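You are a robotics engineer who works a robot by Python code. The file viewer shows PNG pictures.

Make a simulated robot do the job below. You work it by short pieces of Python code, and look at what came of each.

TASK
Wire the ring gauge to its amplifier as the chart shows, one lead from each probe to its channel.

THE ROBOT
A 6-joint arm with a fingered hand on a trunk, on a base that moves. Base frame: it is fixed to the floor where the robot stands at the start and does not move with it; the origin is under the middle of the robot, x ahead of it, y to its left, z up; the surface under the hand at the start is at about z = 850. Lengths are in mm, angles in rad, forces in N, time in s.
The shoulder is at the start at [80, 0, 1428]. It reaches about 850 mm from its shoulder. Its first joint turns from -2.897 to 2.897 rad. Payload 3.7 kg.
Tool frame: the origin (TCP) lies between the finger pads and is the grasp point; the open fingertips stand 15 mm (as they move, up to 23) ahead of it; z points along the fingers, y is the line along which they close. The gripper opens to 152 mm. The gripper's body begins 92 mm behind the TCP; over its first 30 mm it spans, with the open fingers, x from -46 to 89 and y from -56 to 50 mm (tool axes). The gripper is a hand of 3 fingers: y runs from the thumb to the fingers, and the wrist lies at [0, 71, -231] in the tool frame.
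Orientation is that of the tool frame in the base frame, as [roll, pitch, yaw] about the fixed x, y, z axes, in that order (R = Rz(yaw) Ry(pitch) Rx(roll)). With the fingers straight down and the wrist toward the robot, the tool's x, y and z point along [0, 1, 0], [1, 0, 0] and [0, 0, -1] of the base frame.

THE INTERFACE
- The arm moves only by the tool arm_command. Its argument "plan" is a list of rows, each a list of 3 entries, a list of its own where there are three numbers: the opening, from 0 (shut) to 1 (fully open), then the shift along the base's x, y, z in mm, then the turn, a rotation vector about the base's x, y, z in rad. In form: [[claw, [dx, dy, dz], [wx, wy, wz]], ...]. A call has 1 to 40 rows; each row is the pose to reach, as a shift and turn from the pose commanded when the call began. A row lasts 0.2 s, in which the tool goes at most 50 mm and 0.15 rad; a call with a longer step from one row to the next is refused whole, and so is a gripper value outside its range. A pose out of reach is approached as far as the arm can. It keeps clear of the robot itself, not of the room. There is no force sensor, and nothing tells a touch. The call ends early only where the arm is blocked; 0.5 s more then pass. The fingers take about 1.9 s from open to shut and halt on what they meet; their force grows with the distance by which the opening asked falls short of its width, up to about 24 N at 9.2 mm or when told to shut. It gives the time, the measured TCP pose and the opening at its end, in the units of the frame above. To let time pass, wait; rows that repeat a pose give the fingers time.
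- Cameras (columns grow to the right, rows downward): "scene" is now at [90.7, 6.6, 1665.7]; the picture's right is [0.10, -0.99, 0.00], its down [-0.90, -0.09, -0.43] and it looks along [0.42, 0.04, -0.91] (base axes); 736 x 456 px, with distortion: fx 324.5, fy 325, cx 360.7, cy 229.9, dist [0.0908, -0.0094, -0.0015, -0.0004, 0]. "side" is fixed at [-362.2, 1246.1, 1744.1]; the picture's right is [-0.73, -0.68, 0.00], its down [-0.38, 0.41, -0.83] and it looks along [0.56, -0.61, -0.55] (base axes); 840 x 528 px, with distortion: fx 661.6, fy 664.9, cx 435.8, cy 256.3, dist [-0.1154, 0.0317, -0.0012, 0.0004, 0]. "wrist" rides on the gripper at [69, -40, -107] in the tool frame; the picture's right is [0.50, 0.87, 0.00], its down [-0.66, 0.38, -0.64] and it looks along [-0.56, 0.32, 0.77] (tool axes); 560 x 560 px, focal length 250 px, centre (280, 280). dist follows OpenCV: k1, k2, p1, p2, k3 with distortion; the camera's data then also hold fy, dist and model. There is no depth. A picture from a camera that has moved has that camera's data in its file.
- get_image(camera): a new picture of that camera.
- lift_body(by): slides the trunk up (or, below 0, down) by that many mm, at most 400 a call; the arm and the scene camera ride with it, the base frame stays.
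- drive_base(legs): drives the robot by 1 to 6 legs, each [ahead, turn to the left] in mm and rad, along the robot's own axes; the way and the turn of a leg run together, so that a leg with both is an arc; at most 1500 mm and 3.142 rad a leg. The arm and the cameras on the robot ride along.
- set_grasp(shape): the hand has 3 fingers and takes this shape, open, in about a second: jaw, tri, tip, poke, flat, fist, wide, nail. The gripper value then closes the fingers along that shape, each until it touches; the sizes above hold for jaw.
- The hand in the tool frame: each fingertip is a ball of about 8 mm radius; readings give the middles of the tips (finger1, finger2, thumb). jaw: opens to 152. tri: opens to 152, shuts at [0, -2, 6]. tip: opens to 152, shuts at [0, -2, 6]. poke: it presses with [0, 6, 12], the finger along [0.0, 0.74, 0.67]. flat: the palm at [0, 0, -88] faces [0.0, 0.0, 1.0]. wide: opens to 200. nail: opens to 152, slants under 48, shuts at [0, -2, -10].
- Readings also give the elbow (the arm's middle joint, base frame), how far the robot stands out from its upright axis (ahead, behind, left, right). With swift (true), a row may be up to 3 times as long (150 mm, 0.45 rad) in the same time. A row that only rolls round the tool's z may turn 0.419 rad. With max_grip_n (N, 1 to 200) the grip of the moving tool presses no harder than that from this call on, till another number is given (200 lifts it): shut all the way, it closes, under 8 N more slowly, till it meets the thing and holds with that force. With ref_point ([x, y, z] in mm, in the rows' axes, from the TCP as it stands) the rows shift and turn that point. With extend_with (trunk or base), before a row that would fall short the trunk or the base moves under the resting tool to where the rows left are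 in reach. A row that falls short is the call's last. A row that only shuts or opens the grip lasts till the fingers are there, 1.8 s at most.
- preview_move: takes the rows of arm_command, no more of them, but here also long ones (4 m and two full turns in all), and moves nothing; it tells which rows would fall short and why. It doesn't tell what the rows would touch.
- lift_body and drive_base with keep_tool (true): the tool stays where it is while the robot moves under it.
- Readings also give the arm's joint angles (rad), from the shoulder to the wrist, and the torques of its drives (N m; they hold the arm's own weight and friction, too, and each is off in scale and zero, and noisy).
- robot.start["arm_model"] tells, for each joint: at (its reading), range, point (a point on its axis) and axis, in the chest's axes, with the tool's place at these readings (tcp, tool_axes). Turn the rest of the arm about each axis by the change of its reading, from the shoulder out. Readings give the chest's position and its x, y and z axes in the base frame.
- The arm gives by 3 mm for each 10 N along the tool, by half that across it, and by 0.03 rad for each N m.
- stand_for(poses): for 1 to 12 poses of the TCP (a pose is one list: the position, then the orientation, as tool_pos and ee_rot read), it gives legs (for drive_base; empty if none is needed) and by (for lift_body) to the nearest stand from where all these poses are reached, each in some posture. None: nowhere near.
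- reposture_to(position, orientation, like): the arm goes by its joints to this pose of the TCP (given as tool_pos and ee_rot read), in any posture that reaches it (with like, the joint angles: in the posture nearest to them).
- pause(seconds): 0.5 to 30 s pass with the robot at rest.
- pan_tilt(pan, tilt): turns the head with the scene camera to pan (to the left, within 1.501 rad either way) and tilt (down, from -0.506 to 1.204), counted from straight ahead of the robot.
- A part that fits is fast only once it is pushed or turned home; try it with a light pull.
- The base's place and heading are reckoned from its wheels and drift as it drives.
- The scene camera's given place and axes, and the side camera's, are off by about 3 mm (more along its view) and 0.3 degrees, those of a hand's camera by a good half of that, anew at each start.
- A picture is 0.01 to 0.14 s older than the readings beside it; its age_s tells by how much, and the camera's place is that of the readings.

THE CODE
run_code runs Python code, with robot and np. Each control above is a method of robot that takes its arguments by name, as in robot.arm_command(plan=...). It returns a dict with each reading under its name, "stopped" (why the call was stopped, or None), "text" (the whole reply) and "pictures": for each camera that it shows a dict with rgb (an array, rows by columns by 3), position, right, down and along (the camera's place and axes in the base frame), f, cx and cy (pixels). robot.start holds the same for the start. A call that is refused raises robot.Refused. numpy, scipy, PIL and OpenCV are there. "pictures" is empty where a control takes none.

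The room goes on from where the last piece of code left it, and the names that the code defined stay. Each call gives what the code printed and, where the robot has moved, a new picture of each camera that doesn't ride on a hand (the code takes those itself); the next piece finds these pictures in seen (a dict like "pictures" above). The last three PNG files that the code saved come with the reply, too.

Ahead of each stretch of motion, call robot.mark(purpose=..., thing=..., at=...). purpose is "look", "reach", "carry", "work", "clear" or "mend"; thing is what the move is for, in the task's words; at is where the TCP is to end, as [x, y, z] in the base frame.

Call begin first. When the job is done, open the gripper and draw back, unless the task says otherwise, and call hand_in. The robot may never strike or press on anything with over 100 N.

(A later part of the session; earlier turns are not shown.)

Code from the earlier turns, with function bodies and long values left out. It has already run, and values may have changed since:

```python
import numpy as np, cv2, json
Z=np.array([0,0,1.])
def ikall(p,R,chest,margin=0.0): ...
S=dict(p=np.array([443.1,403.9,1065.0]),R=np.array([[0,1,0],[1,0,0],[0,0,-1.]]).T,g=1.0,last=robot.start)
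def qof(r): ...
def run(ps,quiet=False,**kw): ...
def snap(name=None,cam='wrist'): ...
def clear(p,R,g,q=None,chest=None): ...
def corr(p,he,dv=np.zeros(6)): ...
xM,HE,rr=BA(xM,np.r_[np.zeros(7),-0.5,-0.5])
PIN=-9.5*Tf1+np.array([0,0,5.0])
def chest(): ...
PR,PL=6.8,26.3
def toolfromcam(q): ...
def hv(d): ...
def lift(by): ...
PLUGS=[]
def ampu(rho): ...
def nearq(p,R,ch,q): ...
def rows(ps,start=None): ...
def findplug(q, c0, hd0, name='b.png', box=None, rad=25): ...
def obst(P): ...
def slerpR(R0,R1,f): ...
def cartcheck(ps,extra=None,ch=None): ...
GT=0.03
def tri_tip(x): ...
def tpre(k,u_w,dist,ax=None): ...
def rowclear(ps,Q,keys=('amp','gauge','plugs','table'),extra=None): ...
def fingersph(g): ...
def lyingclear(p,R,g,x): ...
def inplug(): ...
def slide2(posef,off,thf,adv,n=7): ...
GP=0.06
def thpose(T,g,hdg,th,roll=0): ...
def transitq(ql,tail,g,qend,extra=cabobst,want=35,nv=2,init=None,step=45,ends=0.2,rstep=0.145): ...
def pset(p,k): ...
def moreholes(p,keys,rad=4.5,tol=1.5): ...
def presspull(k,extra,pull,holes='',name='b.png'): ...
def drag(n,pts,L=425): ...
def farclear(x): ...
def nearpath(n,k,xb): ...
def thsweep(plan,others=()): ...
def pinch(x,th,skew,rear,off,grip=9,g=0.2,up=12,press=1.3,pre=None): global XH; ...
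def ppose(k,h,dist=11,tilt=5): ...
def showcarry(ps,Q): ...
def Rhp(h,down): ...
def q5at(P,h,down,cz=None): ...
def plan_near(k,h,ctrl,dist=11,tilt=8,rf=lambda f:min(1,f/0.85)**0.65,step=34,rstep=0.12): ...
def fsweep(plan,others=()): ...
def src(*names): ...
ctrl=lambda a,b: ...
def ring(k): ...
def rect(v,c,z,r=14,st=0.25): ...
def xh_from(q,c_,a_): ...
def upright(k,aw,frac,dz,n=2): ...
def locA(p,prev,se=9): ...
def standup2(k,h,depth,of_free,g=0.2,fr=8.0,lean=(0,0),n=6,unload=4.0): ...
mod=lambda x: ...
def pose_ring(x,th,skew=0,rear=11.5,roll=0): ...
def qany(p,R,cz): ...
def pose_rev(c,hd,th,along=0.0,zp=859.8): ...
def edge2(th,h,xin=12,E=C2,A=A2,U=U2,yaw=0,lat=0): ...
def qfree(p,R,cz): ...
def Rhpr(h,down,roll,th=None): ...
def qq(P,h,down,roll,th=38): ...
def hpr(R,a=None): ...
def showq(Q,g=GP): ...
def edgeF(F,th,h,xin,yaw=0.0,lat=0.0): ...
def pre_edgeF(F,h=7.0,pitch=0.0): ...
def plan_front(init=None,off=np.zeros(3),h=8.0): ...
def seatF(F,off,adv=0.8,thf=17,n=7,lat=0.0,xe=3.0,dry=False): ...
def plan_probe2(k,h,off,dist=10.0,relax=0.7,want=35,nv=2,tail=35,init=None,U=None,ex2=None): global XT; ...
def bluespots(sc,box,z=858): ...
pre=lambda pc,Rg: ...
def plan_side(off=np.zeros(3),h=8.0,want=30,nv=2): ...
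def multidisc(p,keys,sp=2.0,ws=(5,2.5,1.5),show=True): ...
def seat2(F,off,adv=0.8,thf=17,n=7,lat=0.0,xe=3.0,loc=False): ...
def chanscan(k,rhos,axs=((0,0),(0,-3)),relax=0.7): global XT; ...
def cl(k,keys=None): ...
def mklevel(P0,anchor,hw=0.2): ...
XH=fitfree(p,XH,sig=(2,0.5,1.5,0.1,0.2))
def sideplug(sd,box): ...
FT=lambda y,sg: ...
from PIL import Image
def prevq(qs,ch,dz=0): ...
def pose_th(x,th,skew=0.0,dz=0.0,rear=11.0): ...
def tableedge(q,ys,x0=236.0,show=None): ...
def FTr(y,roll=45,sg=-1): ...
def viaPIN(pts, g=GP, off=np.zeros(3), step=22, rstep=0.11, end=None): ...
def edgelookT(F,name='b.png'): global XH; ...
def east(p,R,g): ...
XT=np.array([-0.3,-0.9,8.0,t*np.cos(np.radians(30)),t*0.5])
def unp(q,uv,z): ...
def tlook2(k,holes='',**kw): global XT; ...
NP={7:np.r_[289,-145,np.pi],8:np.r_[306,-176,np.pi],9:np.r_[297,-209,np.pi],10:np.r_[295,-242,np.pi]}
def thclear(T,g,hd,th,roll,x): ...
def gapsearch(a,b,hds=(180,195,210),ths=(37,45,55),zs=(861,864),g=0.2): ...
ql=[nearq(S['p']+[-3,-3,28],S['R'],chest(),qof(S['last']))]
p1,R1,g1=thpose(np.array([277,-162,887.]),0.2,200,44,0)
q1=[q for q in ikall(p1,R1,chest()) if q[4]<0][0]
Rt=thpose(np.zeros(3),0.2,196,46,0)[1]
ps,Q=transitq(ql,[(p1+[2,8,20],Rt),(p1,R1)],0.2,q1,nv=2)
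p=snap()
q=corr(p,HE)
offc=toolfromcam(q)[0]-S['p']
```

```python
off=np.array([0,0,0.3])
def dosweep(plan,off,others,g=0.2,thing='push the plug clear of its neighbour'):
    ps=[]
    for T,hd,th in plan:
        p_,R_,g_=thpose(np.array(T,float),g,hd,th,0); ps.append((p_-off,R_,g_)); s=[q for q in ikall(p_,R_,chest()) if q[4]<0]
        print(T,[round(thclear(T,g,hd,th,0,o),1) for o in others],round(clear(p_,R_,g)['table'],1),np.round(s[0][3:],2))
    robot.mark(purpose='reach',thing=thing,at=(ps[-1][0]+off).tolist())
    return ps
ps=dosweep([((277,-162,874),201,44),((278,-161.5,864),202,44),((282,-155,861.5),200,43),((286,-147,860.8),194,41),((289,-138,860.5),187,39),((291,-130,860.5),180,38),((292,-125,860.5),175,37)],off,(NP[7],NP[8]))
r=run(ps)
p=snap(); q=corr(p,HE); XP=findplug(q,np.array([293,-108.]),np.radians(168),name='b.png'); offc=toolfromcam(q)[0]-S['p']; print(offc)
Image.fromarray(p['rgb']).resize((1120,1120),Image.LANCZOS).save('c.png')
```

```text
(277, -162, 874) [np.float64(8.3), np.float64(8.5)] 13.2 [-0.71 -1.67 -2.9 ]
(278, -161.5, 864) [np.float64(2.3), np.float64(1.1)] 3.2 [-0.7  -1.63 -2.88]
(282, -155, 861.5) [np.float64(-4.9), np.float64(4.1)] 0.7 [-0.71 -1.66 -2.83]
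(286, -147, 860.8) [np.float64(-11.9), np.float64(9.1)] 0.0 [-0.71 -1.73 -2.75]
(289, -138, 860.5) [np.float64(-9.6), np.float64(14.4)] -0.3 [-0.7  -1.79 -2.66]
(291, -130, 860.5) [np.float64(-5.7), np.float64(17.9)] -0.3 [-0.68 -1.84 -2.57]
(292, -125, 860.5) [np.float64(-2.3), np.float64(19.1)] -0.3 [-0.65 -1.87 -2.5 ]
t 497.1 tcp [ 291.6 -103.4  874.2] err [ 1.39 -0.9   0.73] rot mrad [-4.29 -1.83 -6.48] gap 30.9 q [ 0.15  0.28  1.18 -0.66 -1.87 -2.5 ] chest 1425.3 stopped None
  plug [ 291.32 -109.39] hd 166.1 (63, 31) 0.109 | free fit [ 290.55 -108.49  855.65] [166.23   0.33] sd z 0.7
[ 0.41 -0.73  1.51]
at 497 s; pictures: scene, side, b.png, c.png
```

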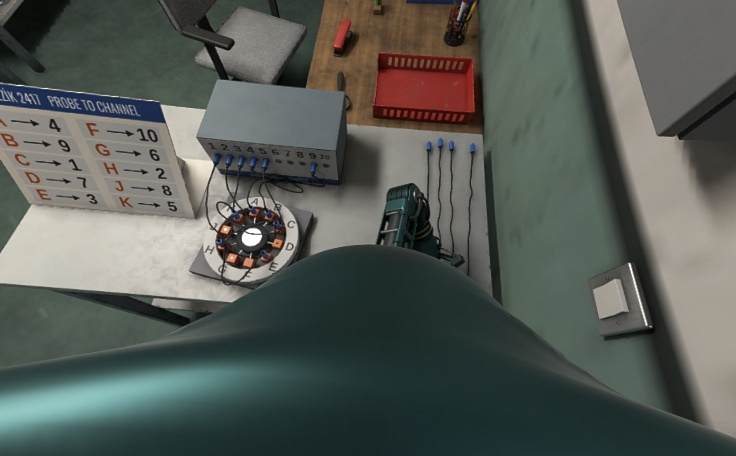

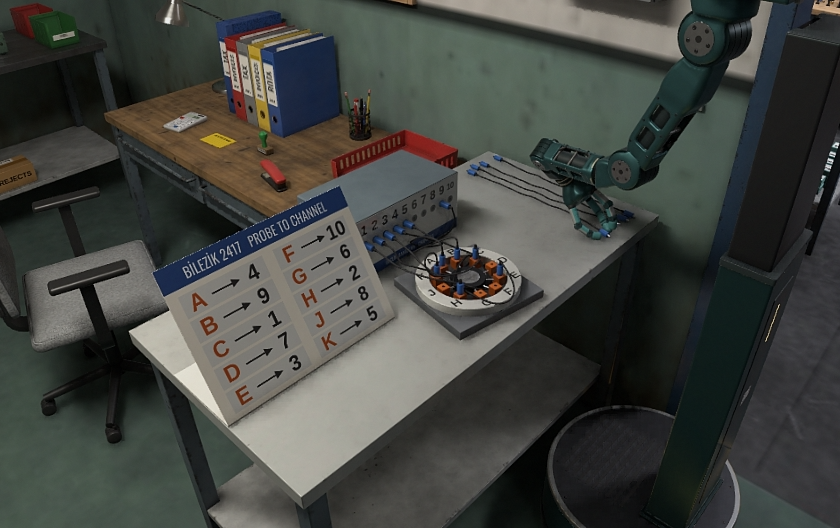

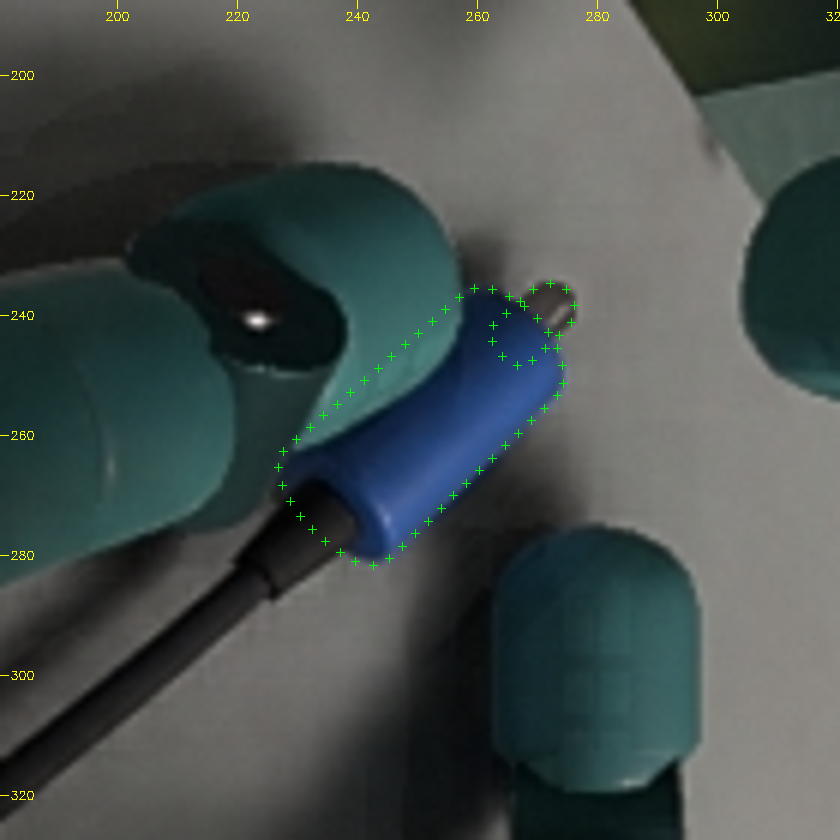

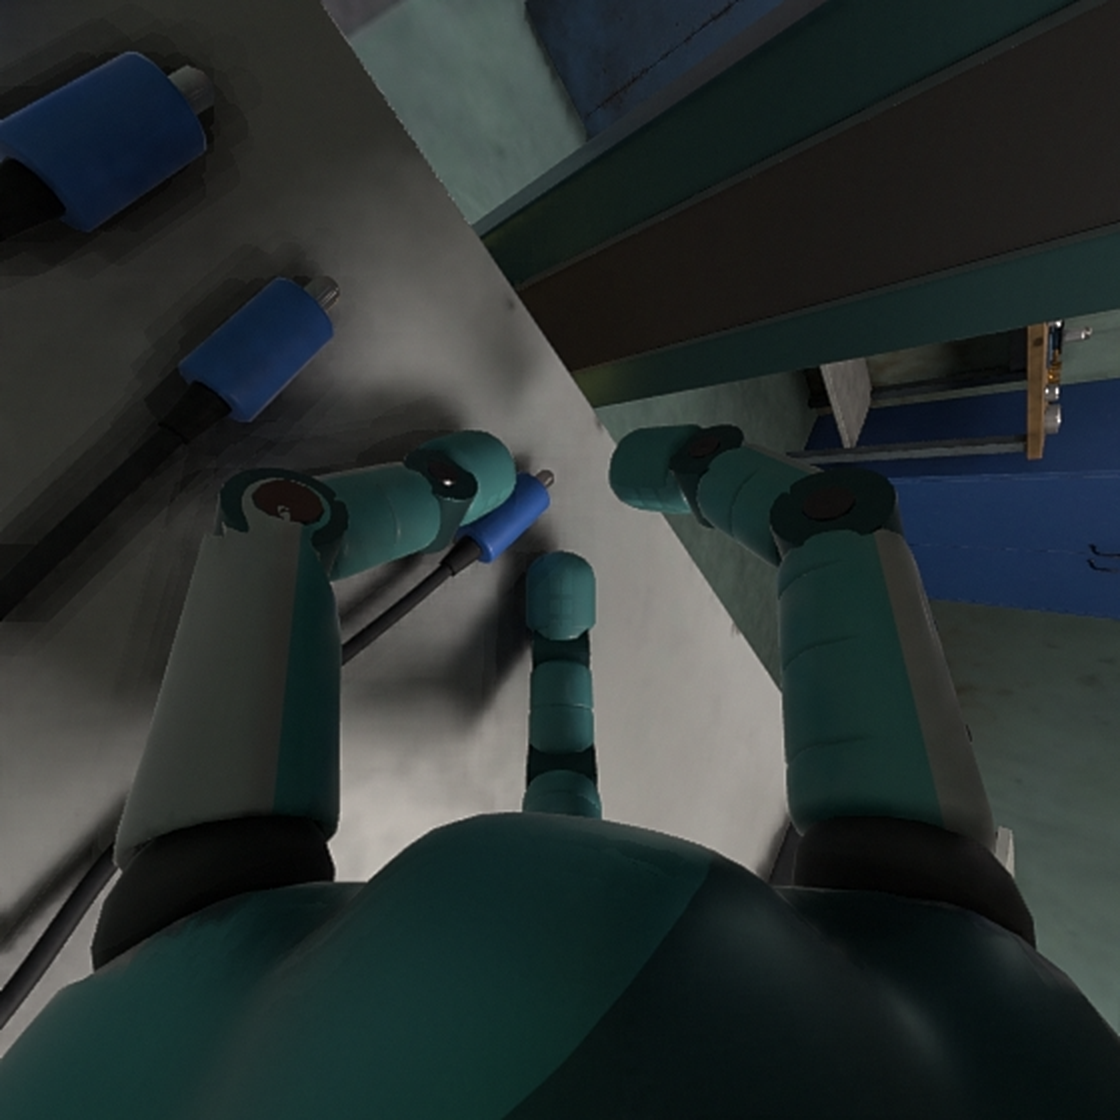

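```python
XP[:2]=[291.0,-109.0]; off=np.array([0.5,-0.75,1.2])
pinch(XP,37,0,11.0,off,grip=8,g=0.2,up=9,press=2.6)
```

```text
t 499.3 tcp [ 291.7 -109.3  874.5] err [ 0.79 -0.95 -1.1 ] rot mrad [-4.65 -2.38  1.05] gap 18.7 q [ 0.22  0.32  1.12 -0.62 -1.9  -2.43] chest 1425.0 stopped None
[[11.3, 6.6, 4.2], [-14.1, 7.8, 4.6], [0.1, -14.5, 4.8]]
  plug [ 1.94  0.13 -1.26] [-1.6  -2.33] (57, 20) 0.099 | at tip plane: t -10.9 s 0.2 from rear 10.3 tilt to z 34.7
  along, up [2.  1.2]
at 500 s; pictures: scene, side, c.png, b.png
```

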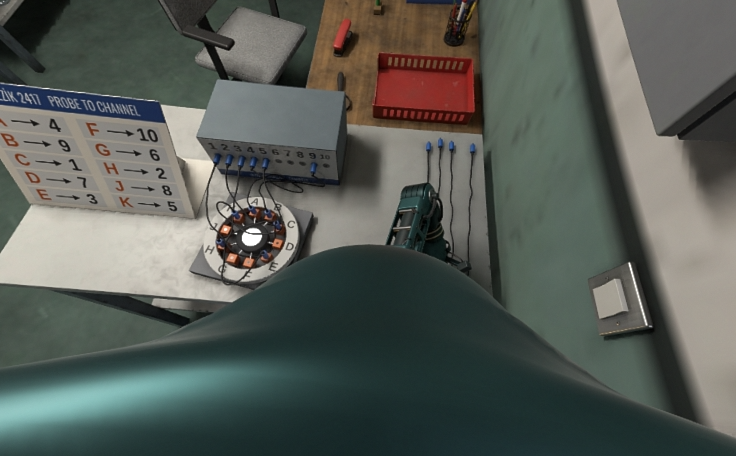

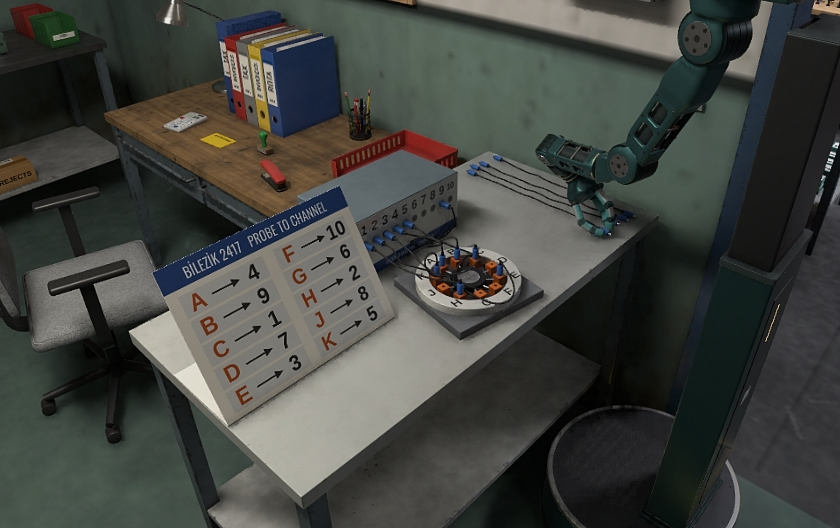

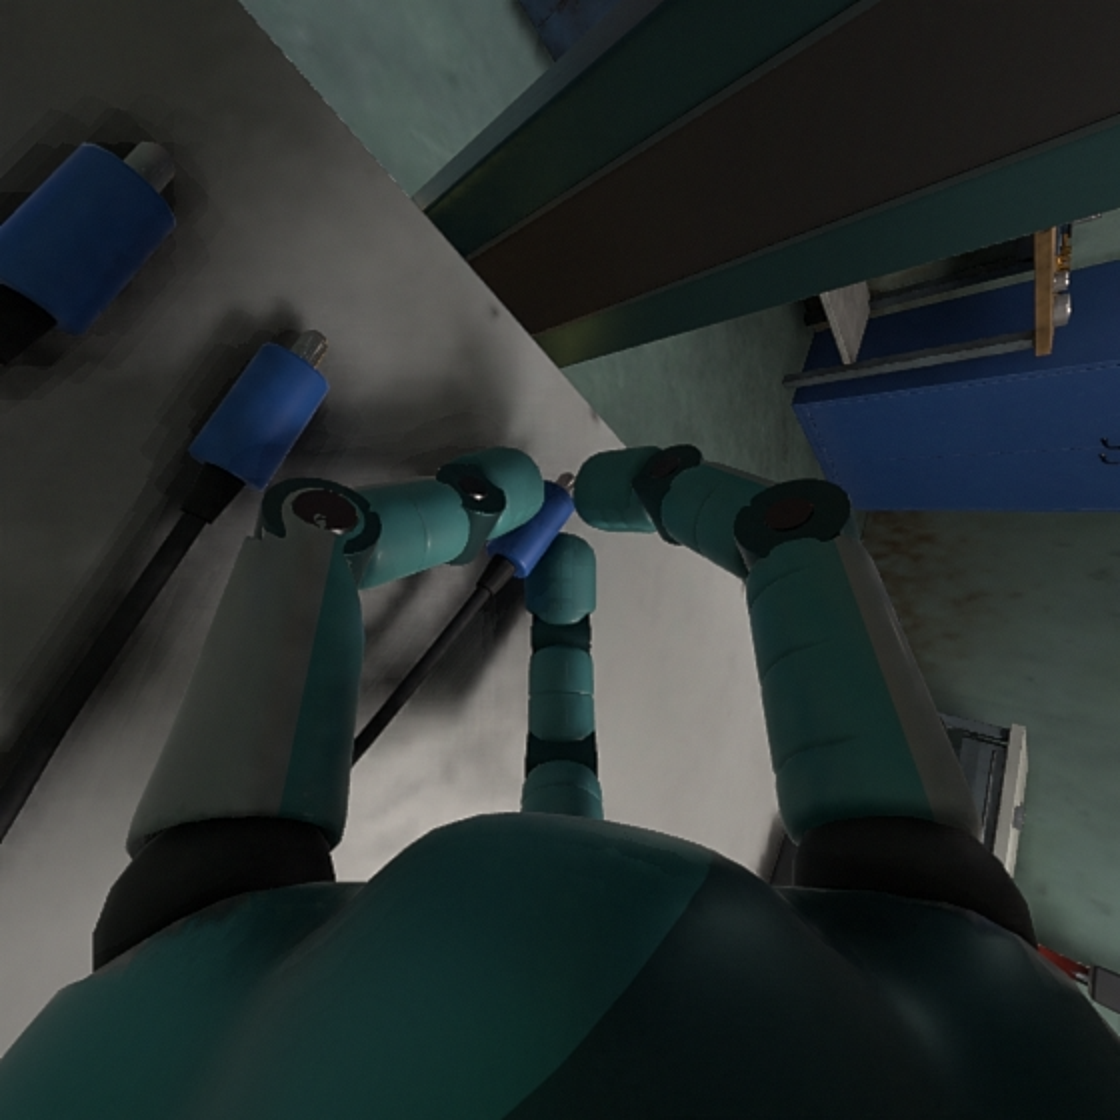

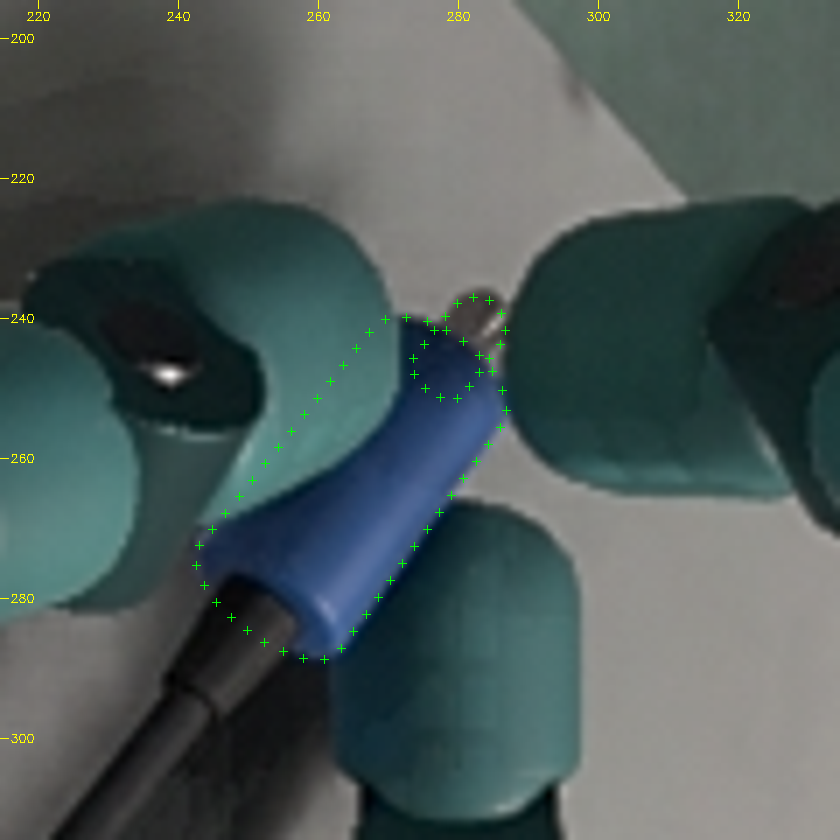

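```python
F3=FTr(-58,45,1); off=np.array([0.7,-0.5,0.3])
pe,Re=pre_edgeF(F3,6,0); print(pe+Re@PIN,hpr(Re))
ps=viaPIN([((270,-94,866),150,0,3),((247,-73,869),126,0,14),((233,-54,868),103,0,31)],off=off,end=(pe,Re),rstep=0.125)
pt=[(a+off,b,c) for a,b,c in ps]; Q=cartcheck(pt); rowclear(pt,Q,('table','wall'))
print([round(min(lyingclear(a,b,GP,NP[k]) for k in (8,9,10))) for a,b,_ in pt])
al,up=inplug(); tst=slide2(lambda th,h,ad,yw: edgeF(F3,th,h,PL/2-al+3+ad,yw,0),off,21,-3,7)
print([np.round(ikall(a,b,chest())[0],2).tolist() for a,b,_ in tst[::3]],[round(min(lyingclear(a,b,GP,NP[k]) for k in (8,9,10))) for a,b,_ in tst],[round(clear(a,b,GP,ikall(a,b,chest())[0],chest())['wall']) for a,b,_ in tst])
t=robot.preview_move(plan=rows(ps+tst))['text']; print(t)
```

```text
[227.12 -43.34 860.08] (np.float64(92.78377756194261), np.float64(-0.5185096332982057), np.float64(44.979940915360295))
no ik at row 2 [267.39 -92.98 876.63]
no ik at row 3 [260.1  -87.3  877.39]
no ik at row 4 [253.6  -82.   878.37]
no ik at row 5 [247.84 -76.93 879.13]
no ik at row 6 [242.78 -71.94 879.24]
no ik at row 7 [238.36 -67.19 878.97]
no ik at row 8 [234.38 -62.62 878.52]
no ik at row 9 [230.69 -58.05 877.89]
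no ik at row 10 [227.14 -53.34 877.04]
joint step 11 0.7727348405270438
rows 14 min clearance {'table': (5, 12), 'wall': (76, 10)}
  path (286, -105, 875) (267, -92, 876) (253, -82, 878) (242, -71, 879) (234, -62, 878) (227, -53, 877) (220, -44, 870)
  q range [ 0.25 -0.21  1.14 -0.6  -1.98 -2.41] [ 1.24  0.31  1.7   0.24 -1.88 -2.15]
   table [5, 5, 5, 6, 6, 6, 6, 5, 5, 5, 5, 5, 4, 4]
   wall [99, 99, 99, 99, 99, 99, 99, 88, 80, 76, 76, 78, 82, 85]
[12, 13, 15, 23, 29, 36, 43, 48, 57, 63, 69, 75, 81, 85]
[[1.23, -0.2, 1.67, 0.25, -1.87, -2.24], [1.19, -0.12, 1.52, 0.26, -1.88, -2.27], [1.14, -0.02, 1.33, 0.27, -1.89, -2.32]] [81, 76, 69, 63, 57, 51, 45] [85, 81, 73, 66, 59, 52, 46]
would fall short: row 4, 5, 6, 7, 8, 9, 10, 11, 12, 13 (row 4: joint 5 at its end (1 is at the shoulder); short by 11.0 mm and 0.122 rad; another posture of the arm reaches the last pose; with extend_with the robot looks for a place from which the rows are in reach)
fingertips at the last pose, as now bent (base frame): [[224.0, -39.0, 865.0], [248.0, -45.0, 860.0], [228.0, -46.0, 841.0]]
at 500 s; pictures: scene, side
```

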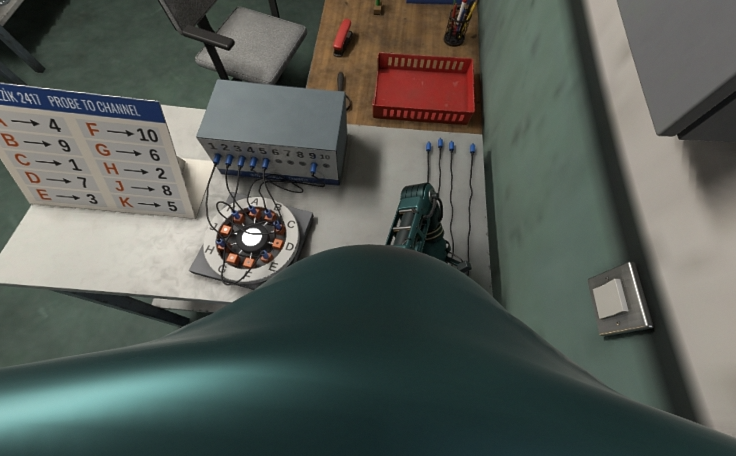

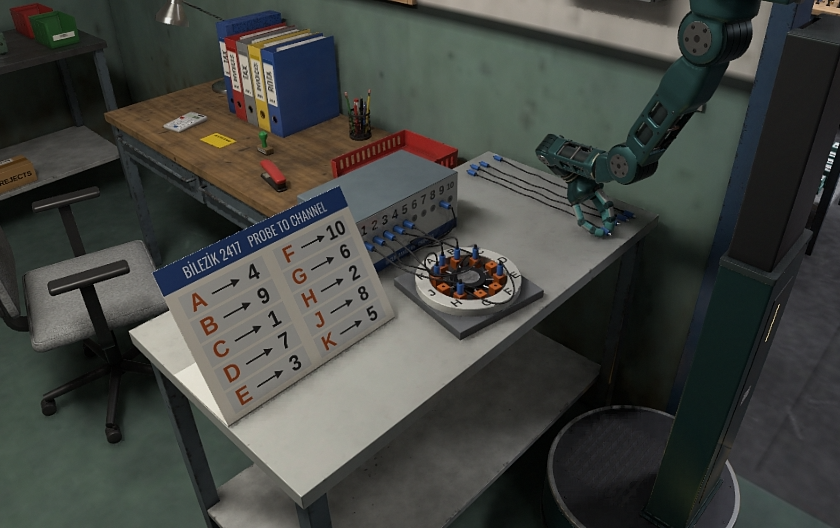

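```python
for cz in (1425,1450):
  for xy,hd in (((270,-94),150),((255,-80),135),((243,-66),120),((234,-55),105)):
    o=[]
    for roll in (0,15,30,45):
        R_=Rhpr(hd,0,roll); Hs=fingersph(GP); low=((Hs[:,:3]-PIN)@R_.T)[:,2]-Hs[:,3]; z=850.2-low.min()+4
        s=[q for q in ikall(np.r_[xy,z]-R_@PIN,R_,np.r_[0,0,cz],-0.5) if q[4]<0]; o.append((roll,round(z),round(s[0][4],2)))
    print(cz,xy,hd,[(a,b,float(c)) for a,b,c in o])
```

```text
1425 (270, -94) 150 [(0, 863, -2.02), (15, 867, -1.99), (30, 873, -1.96), (45, 884, -1.96)]
1425 (255, -80) 135 [(0, 863, -2.12), (15, 867, -2.06), (30, 873, -2.01), (45, 884, -1.99)]
1425 (243, -66) 120 [(0, 863, -2.2), (15, 867, -2.12), (30, 873, -2.05), (45, 884, -2.0)]
1425 (234, -55) 105 [(0, 863, -2.26), (15, 867, -2.16), (30, 873, -2.06), (45, 884, -1.99)]
1450 (270, -94) 150 [(0, 863, -1.92), (15, 867, -1.89), (30, 873, -1.85), (45, 884, -1.85)]
1450 (255, -80) 135 [(0, 863, -2.02), (15, 867, -1.96), (30, 873, -1.91), (45, 884, -1.89)]
1450 (243, -66) 120 [(0, 863, -2.1), (15, 867, -2.03), (30, 873, -1.95), (45, 884, -1.91)]
1450 (234, -55) 105 [(0, 863, -2.16), (15, 867, -2.06), (30, 873, -1.96), (45, 884, -1.9)]
at 500 s; pictures: none, as the robot has not moved
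```

```python
robot.mark(purpose='carry',thing='near plug of the lead for G, to the table edge for a firmer grip',at=pe.tolist())
lift(24)
off=np.array(S['last']['tool_pos'])-S['p']; off=0.5*off+0.5*np.array([0.7,-0.5,0.3])
ps=viaPIN([((272,-95,885),151,0,18),((255,-80,882),135,0,29),((243,-66,878),120,0,35),((233,-54,873),105,0,40)],off=off,end=(pe,Re),rstep=0.125)
pt=[(a+off,b,c) for a,b,c in ps]; Q=cartcheck(pt); rowclear(pt,Q,('table','wall')); print(Q[:,4].round(2))
cl_=[round(min(lyingclear(a,b,GP,NP[k]) for k in (8,9,10))) for a,b,_ in pt]; print(cl_)
t=robot.preview_move(plan=rows(ps+tst))['text']; print(t)
assert t.startswith('every') and min(cl_)>4 and min(clear(a,b,GP)['table'] for a,b,_ in pt)>1.5
r=run(ps); q,oc=edgelookT(F3)
```

```text
lift 500.5 [293.0, -107.6, 900.4] err [2.09 0.75 0.8 ] [-0.1, 0.8, 1449.4] None
rows 14 min clearance {'table': (5, 12), 'wall': (64, 9)}
  path (288, -107, 899) (275, -100, 896) (261, -92, 893) (249, -81, 891) (238, -68, 887) (228, -57, 882) (220, -45, 871)
  q range [ 0.26 -0.19  1.14 -0.58 -1.96 -2.47] [ 1.24  0.31  1.59  0.24 -1.79 -2.26]
   table [28, 26, 23, 21, 18, 16, 13, 9, 6, 7, 8, 6, 4, 4]
   wall [99, 99, 99, 99, 99, 89, 77, 69, 64, 63, 65, 71, 80, 85]
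[-1.91 -1.92 -1.94 -1.94 -1.95 -1.96 -1.96 -1.96 -1.95 -1.93 -1.91 -1.87 -1.82 -1.79]
[31, 26, 22, 19, 20, 26, 30, 38, 46, 56, 69, 76, 81, 85]
every row is in reach
fingertips at the last pose, as now bent (base frame): [[223.0, -39.0, 864.0], [248.0, -45.0, 859.0], [228.0, -46.0, 841.0]]
t 504.2 tcp [219.  -39.8 867.5] err [0.84 2.38 0.46] rot mrad [-1.69 -1.33  1.83] gap 17.4 q [ 1.24 -0.19  1.59  0.24 -1.79 -2.27] chest 1449.4 stopped None
  plug [ 3.06 -0.68 -2.55] [0.54 7.81] (31, 37) 0.078 | at tip plane: t -13.6 s -0.7 from rear 7.5 tilt to z 44.8
[[10.6, 5.7, 4.5], [-14.7, 8.3, 5.0], [0.1, -14.5, 4.8]] [2.7 2.9]
plug centre rel edge: along 18.3 up 12.6 lat 0.2 axis up 10.1 lat 2.2 tcp-cmd [0.09 0.64 0.79] reading-cmd [0.84 2.38 0.46]
at 504 s; pictures: scene, side, b.png, a.png
```

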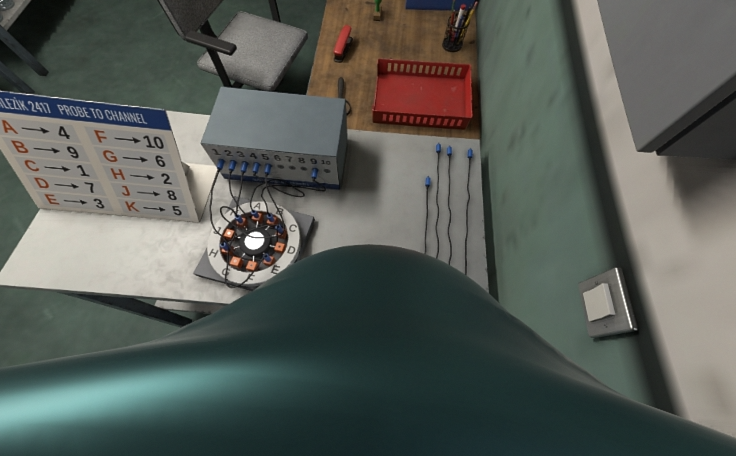

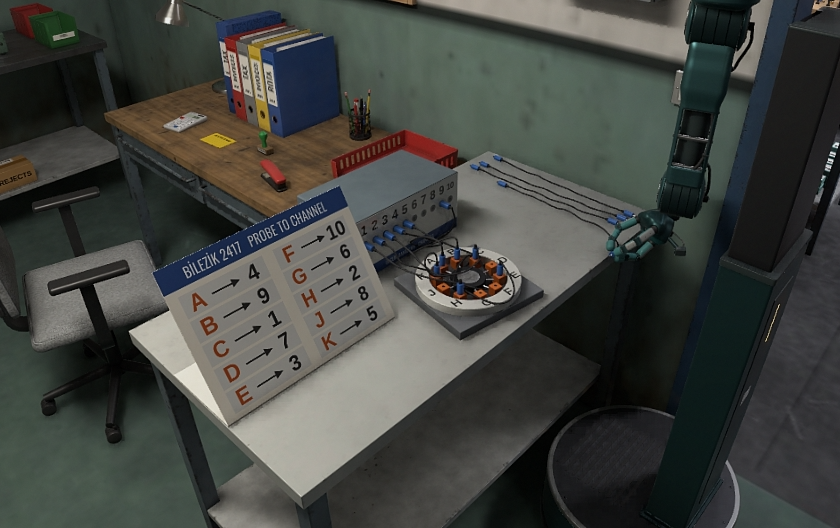

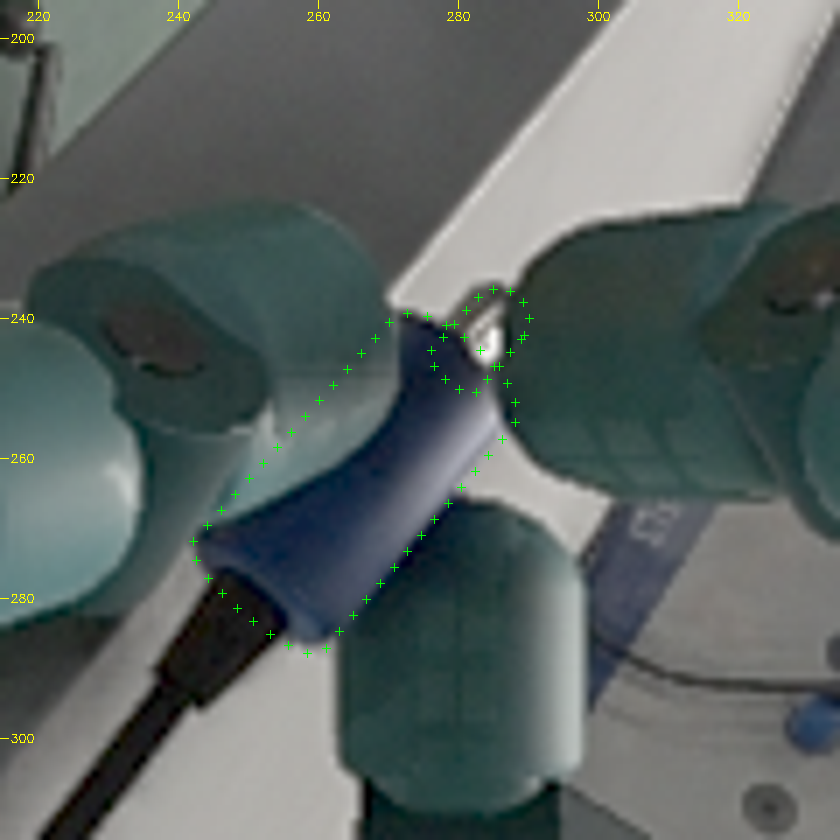

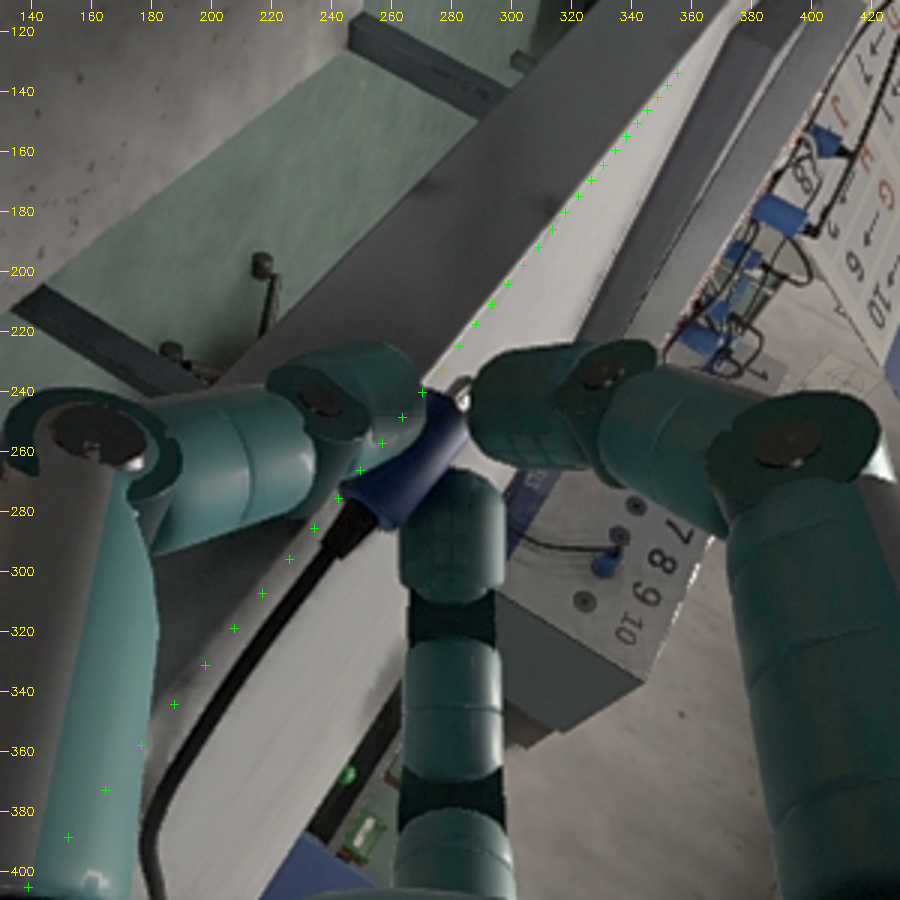

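```python
al,up=inplug(); XH=np.array([al,XH[1],-up,XH[3],0.0]); print(inplug())
off=np.array([0.45,1.5,0.6])
o=seat2(F3,off,adv=-2.5,thf=21,n=7)
```

```text
(np.float64(2.682325516822533), np.float64(2.939066577300842))
t 505.6 tcp [223.  -43.1 865.5] err [0.29 1.86 2.04] rot mrad [ 0.09  4.32 -3.57] gap 17.3 q [ 1.25 -0.18  1.55  0.25 -1.78 -2.25] chest 1449.4 stopped None
  off [0.45 1.5  0.6 ] -> [0.58 0.64 1.39] use [0.65 1.5  1.14]
t 507.1 tcp [229.1 -51.  856.3] err [-0.98 -1.2   0.97] rot mrad [ 0.89 -0.05 -2.06] gap 15.1 q [ 1.16  0.03  1.16  0.27 -1.78 -2.35] chest 1449.2 stopped None
[[13.0, 7.4, 4.9], [-13.4, 7.0, 5.2], [0.7, -13.5, 4.1]]
  tripod centre [-0.38  1.07] (tips [-0.08  1.02] ) from rear 13.1 tilt to f1 23.9 side 2.6 tip [ 7.9   4.68 25.27] [20, 33, 9] mad 0.19 score 51 rim res -0.13
  tripod centre [-0.42  1.35] (tips [-0.08  1.02] ) from rear 12.8 tilt to f1 25.4 side 2.5 tip [ 8.43  5.33 25.3 ] [19, 24, 5] mad 0.21 score 39 rim res -0.10
  plug [12.6  8.1 -1.4] tips [[17.4, 21.8, 0.0], [9.3, 0.2, -12.8], [9.2, 2.4, 12.0]] tcp-cmd [ 0.17 -0.74  1.67] [[13.0, 7.4, 4.9], [-13.4, 7.0, 5.2], [0.7, -13.5, 4.1]]
at 507 s; pictures: scene, side, b.png
```

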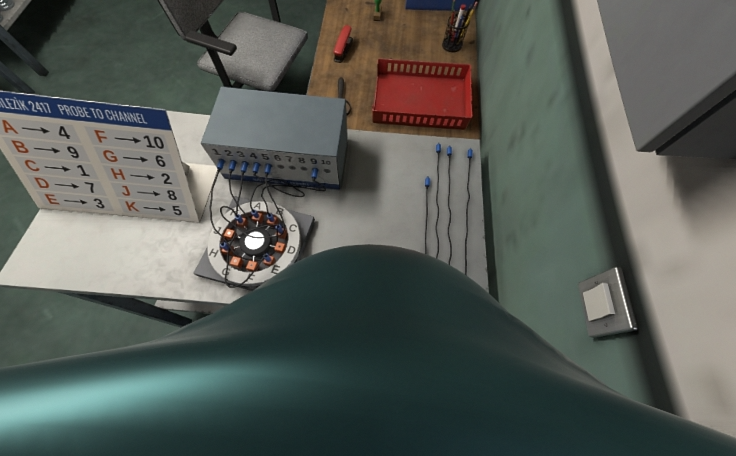

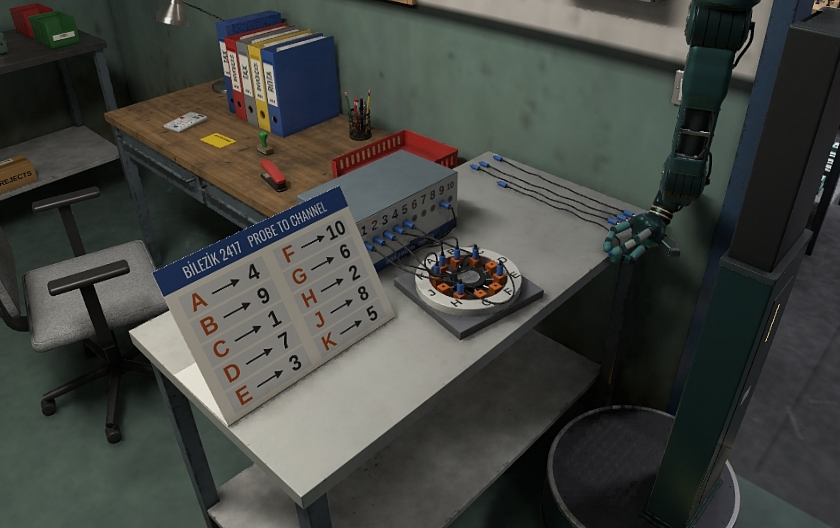

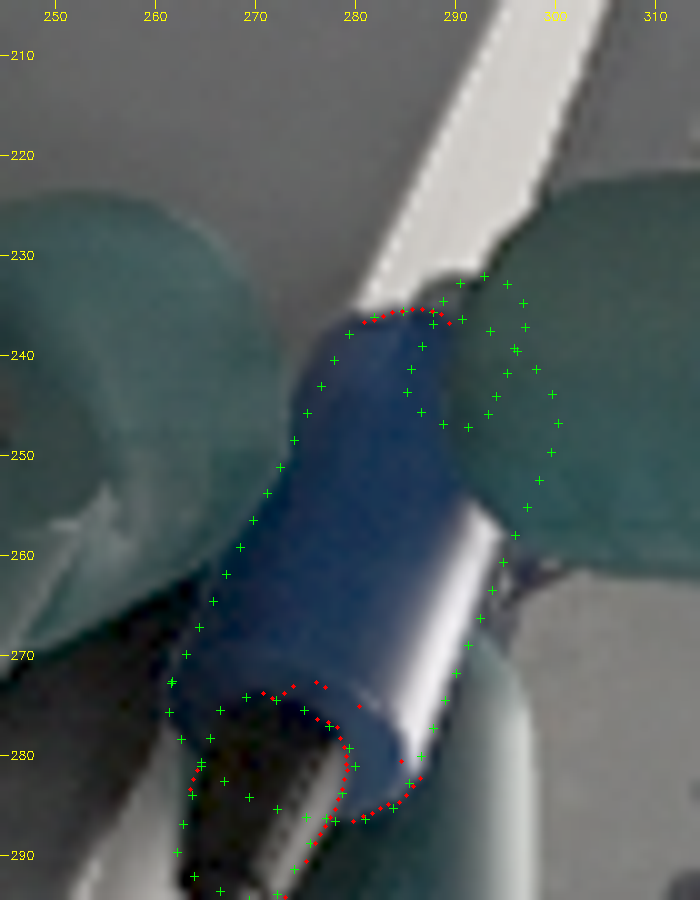

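```python
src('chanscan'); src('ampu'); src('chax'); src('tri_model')
def realsph(r=12.6,z=4.5):
    o=[]
    for an in (30,150,270):
        d=hv(an); pts=[(z,r+1.2,9.3),(-11,27.5,9.8),(-26,38,10.5),(-42,48,11.5)]
        for (z0,r0,a0),(z1,r1,a1) in zip(pts,pts[1:]):
            for f in (0,0.25,0.5,0.75): o.append(np.r_[d*(r0+(r1-r0)*f)+[0,0,z0+(z1-z0)*f],a0+(a1-a0)*f])
    return np.array(o)
keep=list(PLUGS); XK=XT.copy()
PLUGS[:]=[5,7]
for rear in (7,10):
  for tau in (17,10,4):
    t=np.tan(np.radians(tau)); XT=np.array([-0.3,-0.5,rear,t*np.cos(np.radians(30)),t*0.5]); o=[]
    for rho in (-60,-30,-15,0,15,30,60):
        p_,R_=tpre(6,ampu(rho),-10); Hs=realsph(); o.append(round((obst(Hs[:,:3]@R_.T+p_)['plugs']-Hs[:,3]).min(),1))
    print(rear,tau,[float(v) for v in o])
PLUGS[:]=keep; XT=XK
```

```text
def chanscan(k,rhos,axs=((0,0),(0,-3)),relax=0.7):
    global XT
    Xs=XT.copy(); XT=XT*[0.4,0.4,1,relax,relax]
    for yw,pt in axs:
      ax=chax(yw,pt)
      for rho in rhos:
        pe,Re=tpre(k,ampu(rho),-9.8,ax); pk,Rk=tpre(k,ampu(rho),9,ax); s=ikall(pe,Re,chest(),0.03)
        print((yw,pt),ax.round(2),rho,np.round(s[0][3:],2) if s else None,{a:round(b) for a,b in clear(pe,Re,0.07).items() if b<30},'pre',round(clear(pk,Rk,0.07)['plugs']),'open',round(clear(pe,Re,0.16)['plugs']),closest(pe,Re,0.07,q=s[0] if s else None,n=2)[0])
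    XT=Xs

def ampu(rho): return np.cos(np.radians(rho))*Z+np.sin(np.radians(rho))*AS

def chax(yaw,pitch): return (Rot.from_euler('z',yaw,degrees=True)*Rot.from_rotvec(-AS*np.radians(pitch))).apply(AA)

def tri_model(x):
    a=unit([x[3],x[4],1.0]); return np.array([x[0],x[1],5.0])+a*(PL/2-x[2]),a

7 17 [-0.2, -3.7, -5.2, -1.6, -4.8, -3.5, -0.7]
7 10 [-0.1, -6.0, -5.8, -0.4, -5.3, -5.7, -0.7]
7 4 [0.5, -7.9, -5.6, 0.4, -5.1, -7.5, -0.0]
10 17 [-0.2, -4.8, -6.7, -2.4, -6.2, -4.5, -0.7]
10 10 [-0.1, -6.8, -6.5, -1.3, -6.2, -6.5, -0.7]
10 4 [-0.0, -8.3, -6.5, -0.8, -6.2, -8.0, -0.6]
at 507 s; pictures: none, as the robot has not moved
```

```python
S['p']=S['p']+np.array([-0.4,-1.0,0.8])
XT=np.array([-0.4,1.0,13.0,np.tan(np.radians(23))*np.cos(np.radians(30)),np.tan(np.radians(23))*0.5]); XT0=XT.copy()
for h in (210,224,240):
    XT=XT0*[0.4,0.4,1,0.75,0.75]; pk,Rk=tpre('G',hv(h),10); s=[q for q in ikall(pk,Rk,chest()) if q[4]<0]; print(h,np.round(s[:1],2),{k:round(v,1) for k,v in clear(pk-Z*20,Rk,GT,s[0] if s else None,chest()).items() if v<60})
XT=XT0.copy()
ps=plan_probe2('G',226,np.array([0.3,0.5,0.5]),U=F3['U'],nv=3,relax=0.75)
```

```text
210 [[-1.2   0.22  1.56 -0.88 -1.63 -1.44]] {'table': np.float64(42.6), 'gauge': np.float64(-2.6), 'plugs': np.float64(17.3)}
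224 [[-1.16  0.14  1.66 -0.81 -1.44 -1.64]] {'table': np.float64(42.6), 'gauge': np.float64(-2.6), 'plugs': np.float64(20.8)}
240 [[-1.09  0.07  1.75 -0.66 -1.22 -1.92]] {'table': np.float64(42.6), 'gauge': np.float64(-2.6), 'plugs': np.float64(16.9)}
   [226 -14 866] down 15 {'table': 0, 'tip': 24} [ 0.26 -1.84 -2.36]
   [222   6 882] down 18 {'table': 9} [ 0.26 -1.9  -2.35]
   [217  27 899] down 22 {'table': 20} [ 0.26 -1.94 -2.33]
   [219  40 911] down 26 {} [ 0.26 -1.95 -2.31]
   [225  50 920] down 30 {} [ 0.24 -1.94 -2.27]
   [233  60 926] down 36 {} [ 0.21 -1.92 -2.22]
   [242  72 933] down 42 {} [ 0.16 -1.89 -2.16]
   [252  87 940] down 47 {} [ 0.1  -1.86 -2.09]
   [263 105 949] down 52 {} [ 0.02 -1.82 -2.01]
   [271 127 959] down 56 {} [-0.06 -1.77 -1.93]
   [276 153 968] down 58 {} [-0.15 -1.72 -1.86]
   [276 181 974] down 59 {} [-0.25 -1.67 -1.79]
   [287 213 975] down 60 {} [-0.37 -1.61 -1.73]
   [301 243 972] down 62 {'cab': 24} [-0.48 -1.57 -1.73]
   [316 278 971] down 64 {'cab': 21} [-0.58 -1.56 -1.74]
   [327 314 970] down 66 {'cab': 21} [-0.67 -1.55 -1.75]
   [334 345 959] down 69 {'cab': 11} [-0.76 -1.52 -1.76]
   [335 344 923] down 72 {'plugs': 28, 'cab': -15} [-0.8  -1.46 -1.73]
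   [334 345 905] down 72 {'gauge': 16, 'plugs': 22, 'cab': -23, 'tip': 17} [-0.8  -1.41 -1.67]
   every row is in reach
at 507 s; pictures: scene, side
```

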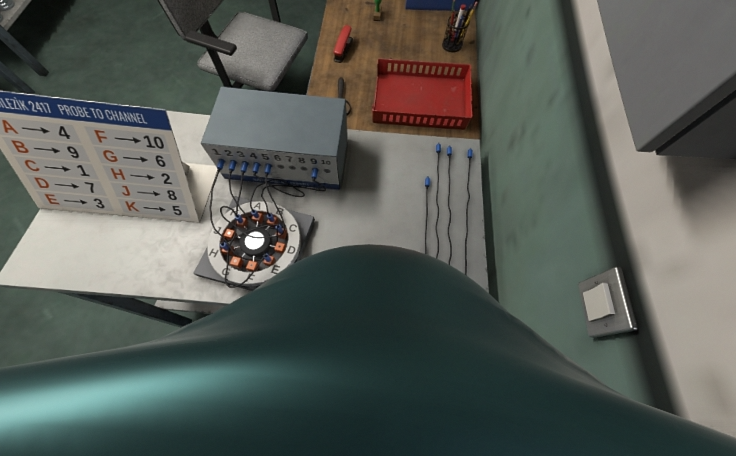

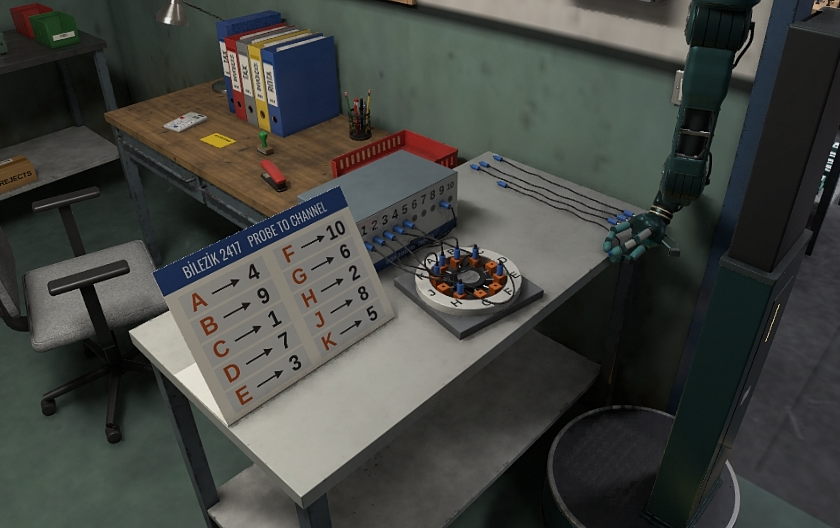

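```python
def polycost(pts,w=0.8,free=12):
    pts=np.array(pts,float)
    def f(p,R,g):
        t=(p+R@tri_tip(XT)[0])[:2]; d=min(np.linalg.norm(t-(a+(b-a)*np.clip((t-a)@(b-a)/((b-a)@(b-a)),0,1))) for a,b in zip(pts,pts[1:]))
        return dict(route=35-w*max(d-free,0))
    return f
XT=XT0.copy(); ch=chest()
def qat(t,R): 
    s=[q for q in ikall(np.array(t,float)-R@tri_tip(XT)[0],R,ch,-0.3) if q[4]<0]; return s[0]
Rk=tpre('G',hv(226),10)[1]; R0=S['R']
init=[qat(t,slerpR(R0,Rk,f)) for t,f in (((300,70,930),0.3),((430,190,985),0.6),((430,300,990),0.88))]; print(np.round(init,2))
ps=plan_probe2('G',226,np.array([0.3,0.5,0.5]),U=F3['U'],nv=3,relax=0.75,init=init,ex2=polycost([(226,-30),(330,95),(435,190),(447,270),(400,322),(335,346)]))
```

```text
[[ 0.53 -0.21  1.96  0.38 -1.73 -2.1 ]
 [-0.23  0.09  2.02 -0.02 -1.62 -1.87]
 [-0.76  0.19  1.92 -0.51 -1.46 -1.9 ]]
   [241 -20 873] down 15 {'table': -8} [ 0.29 -1.85 -2.34]
   [259  -9 897] down 17 {'table': 6} [ 0.34 -1.89 -2.3 ]
   [274   6 918] down 21 {} [ 0.37 -1.93 -2.26]
   [286  25 936] down 24 {} [ 0.38 -1.94 -2.21]
   [297  50 952] down 27 {} [ 0.39 -1.95 -2.16]
   [312  75 961] down 32 {} [ 0.36 -1.93 -2.1 ]
   [335  93 965] down 37 {} [ 0.29 -1.87 -2.04]
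   [361 109 970] down 42 {} [ 0.21 -1.81 -1.98]
   [385 129 977] down 47 {} [ 0.12 -1.74 -1.93]
   [405 154 985] down 50 {} [ 0.02 -1.68 -1.9 ]
   [416 185 990] down 53 {} [-0.09 -1.63 -1.88]
   [426 215 990] down 56 {} [-0.2  -1.57 -1.86]
   [430 246 988] down 59 {} [-0.33 -1.52 -1.85]
   [422 276 982] down 62 {'cab': 27} [-0.45 -1.49 -1.84]
   [400 303 972] down 66 {'cab': 18} [-0.56 -1.49 -1.83]
   [373 326 966] down 68 {'cab': 11} [-0.66 -1.49 -1.82]
   [344 345 955] down 70 {'cab': 1} [-0.75 -1.5  -1.79]
   [335 344 922] down 72 {'plugs': 28, 'cab': -15} [-0.8  -1.46 -1.72]
   [334 345 905] down 72 {'gauge': 16, 'plugs': 22, 'cab': -23, 'tip': 17} [-0.8  -1.41 -1.67]
   every row is in reach
at 507 s; pictures: scene, side
```

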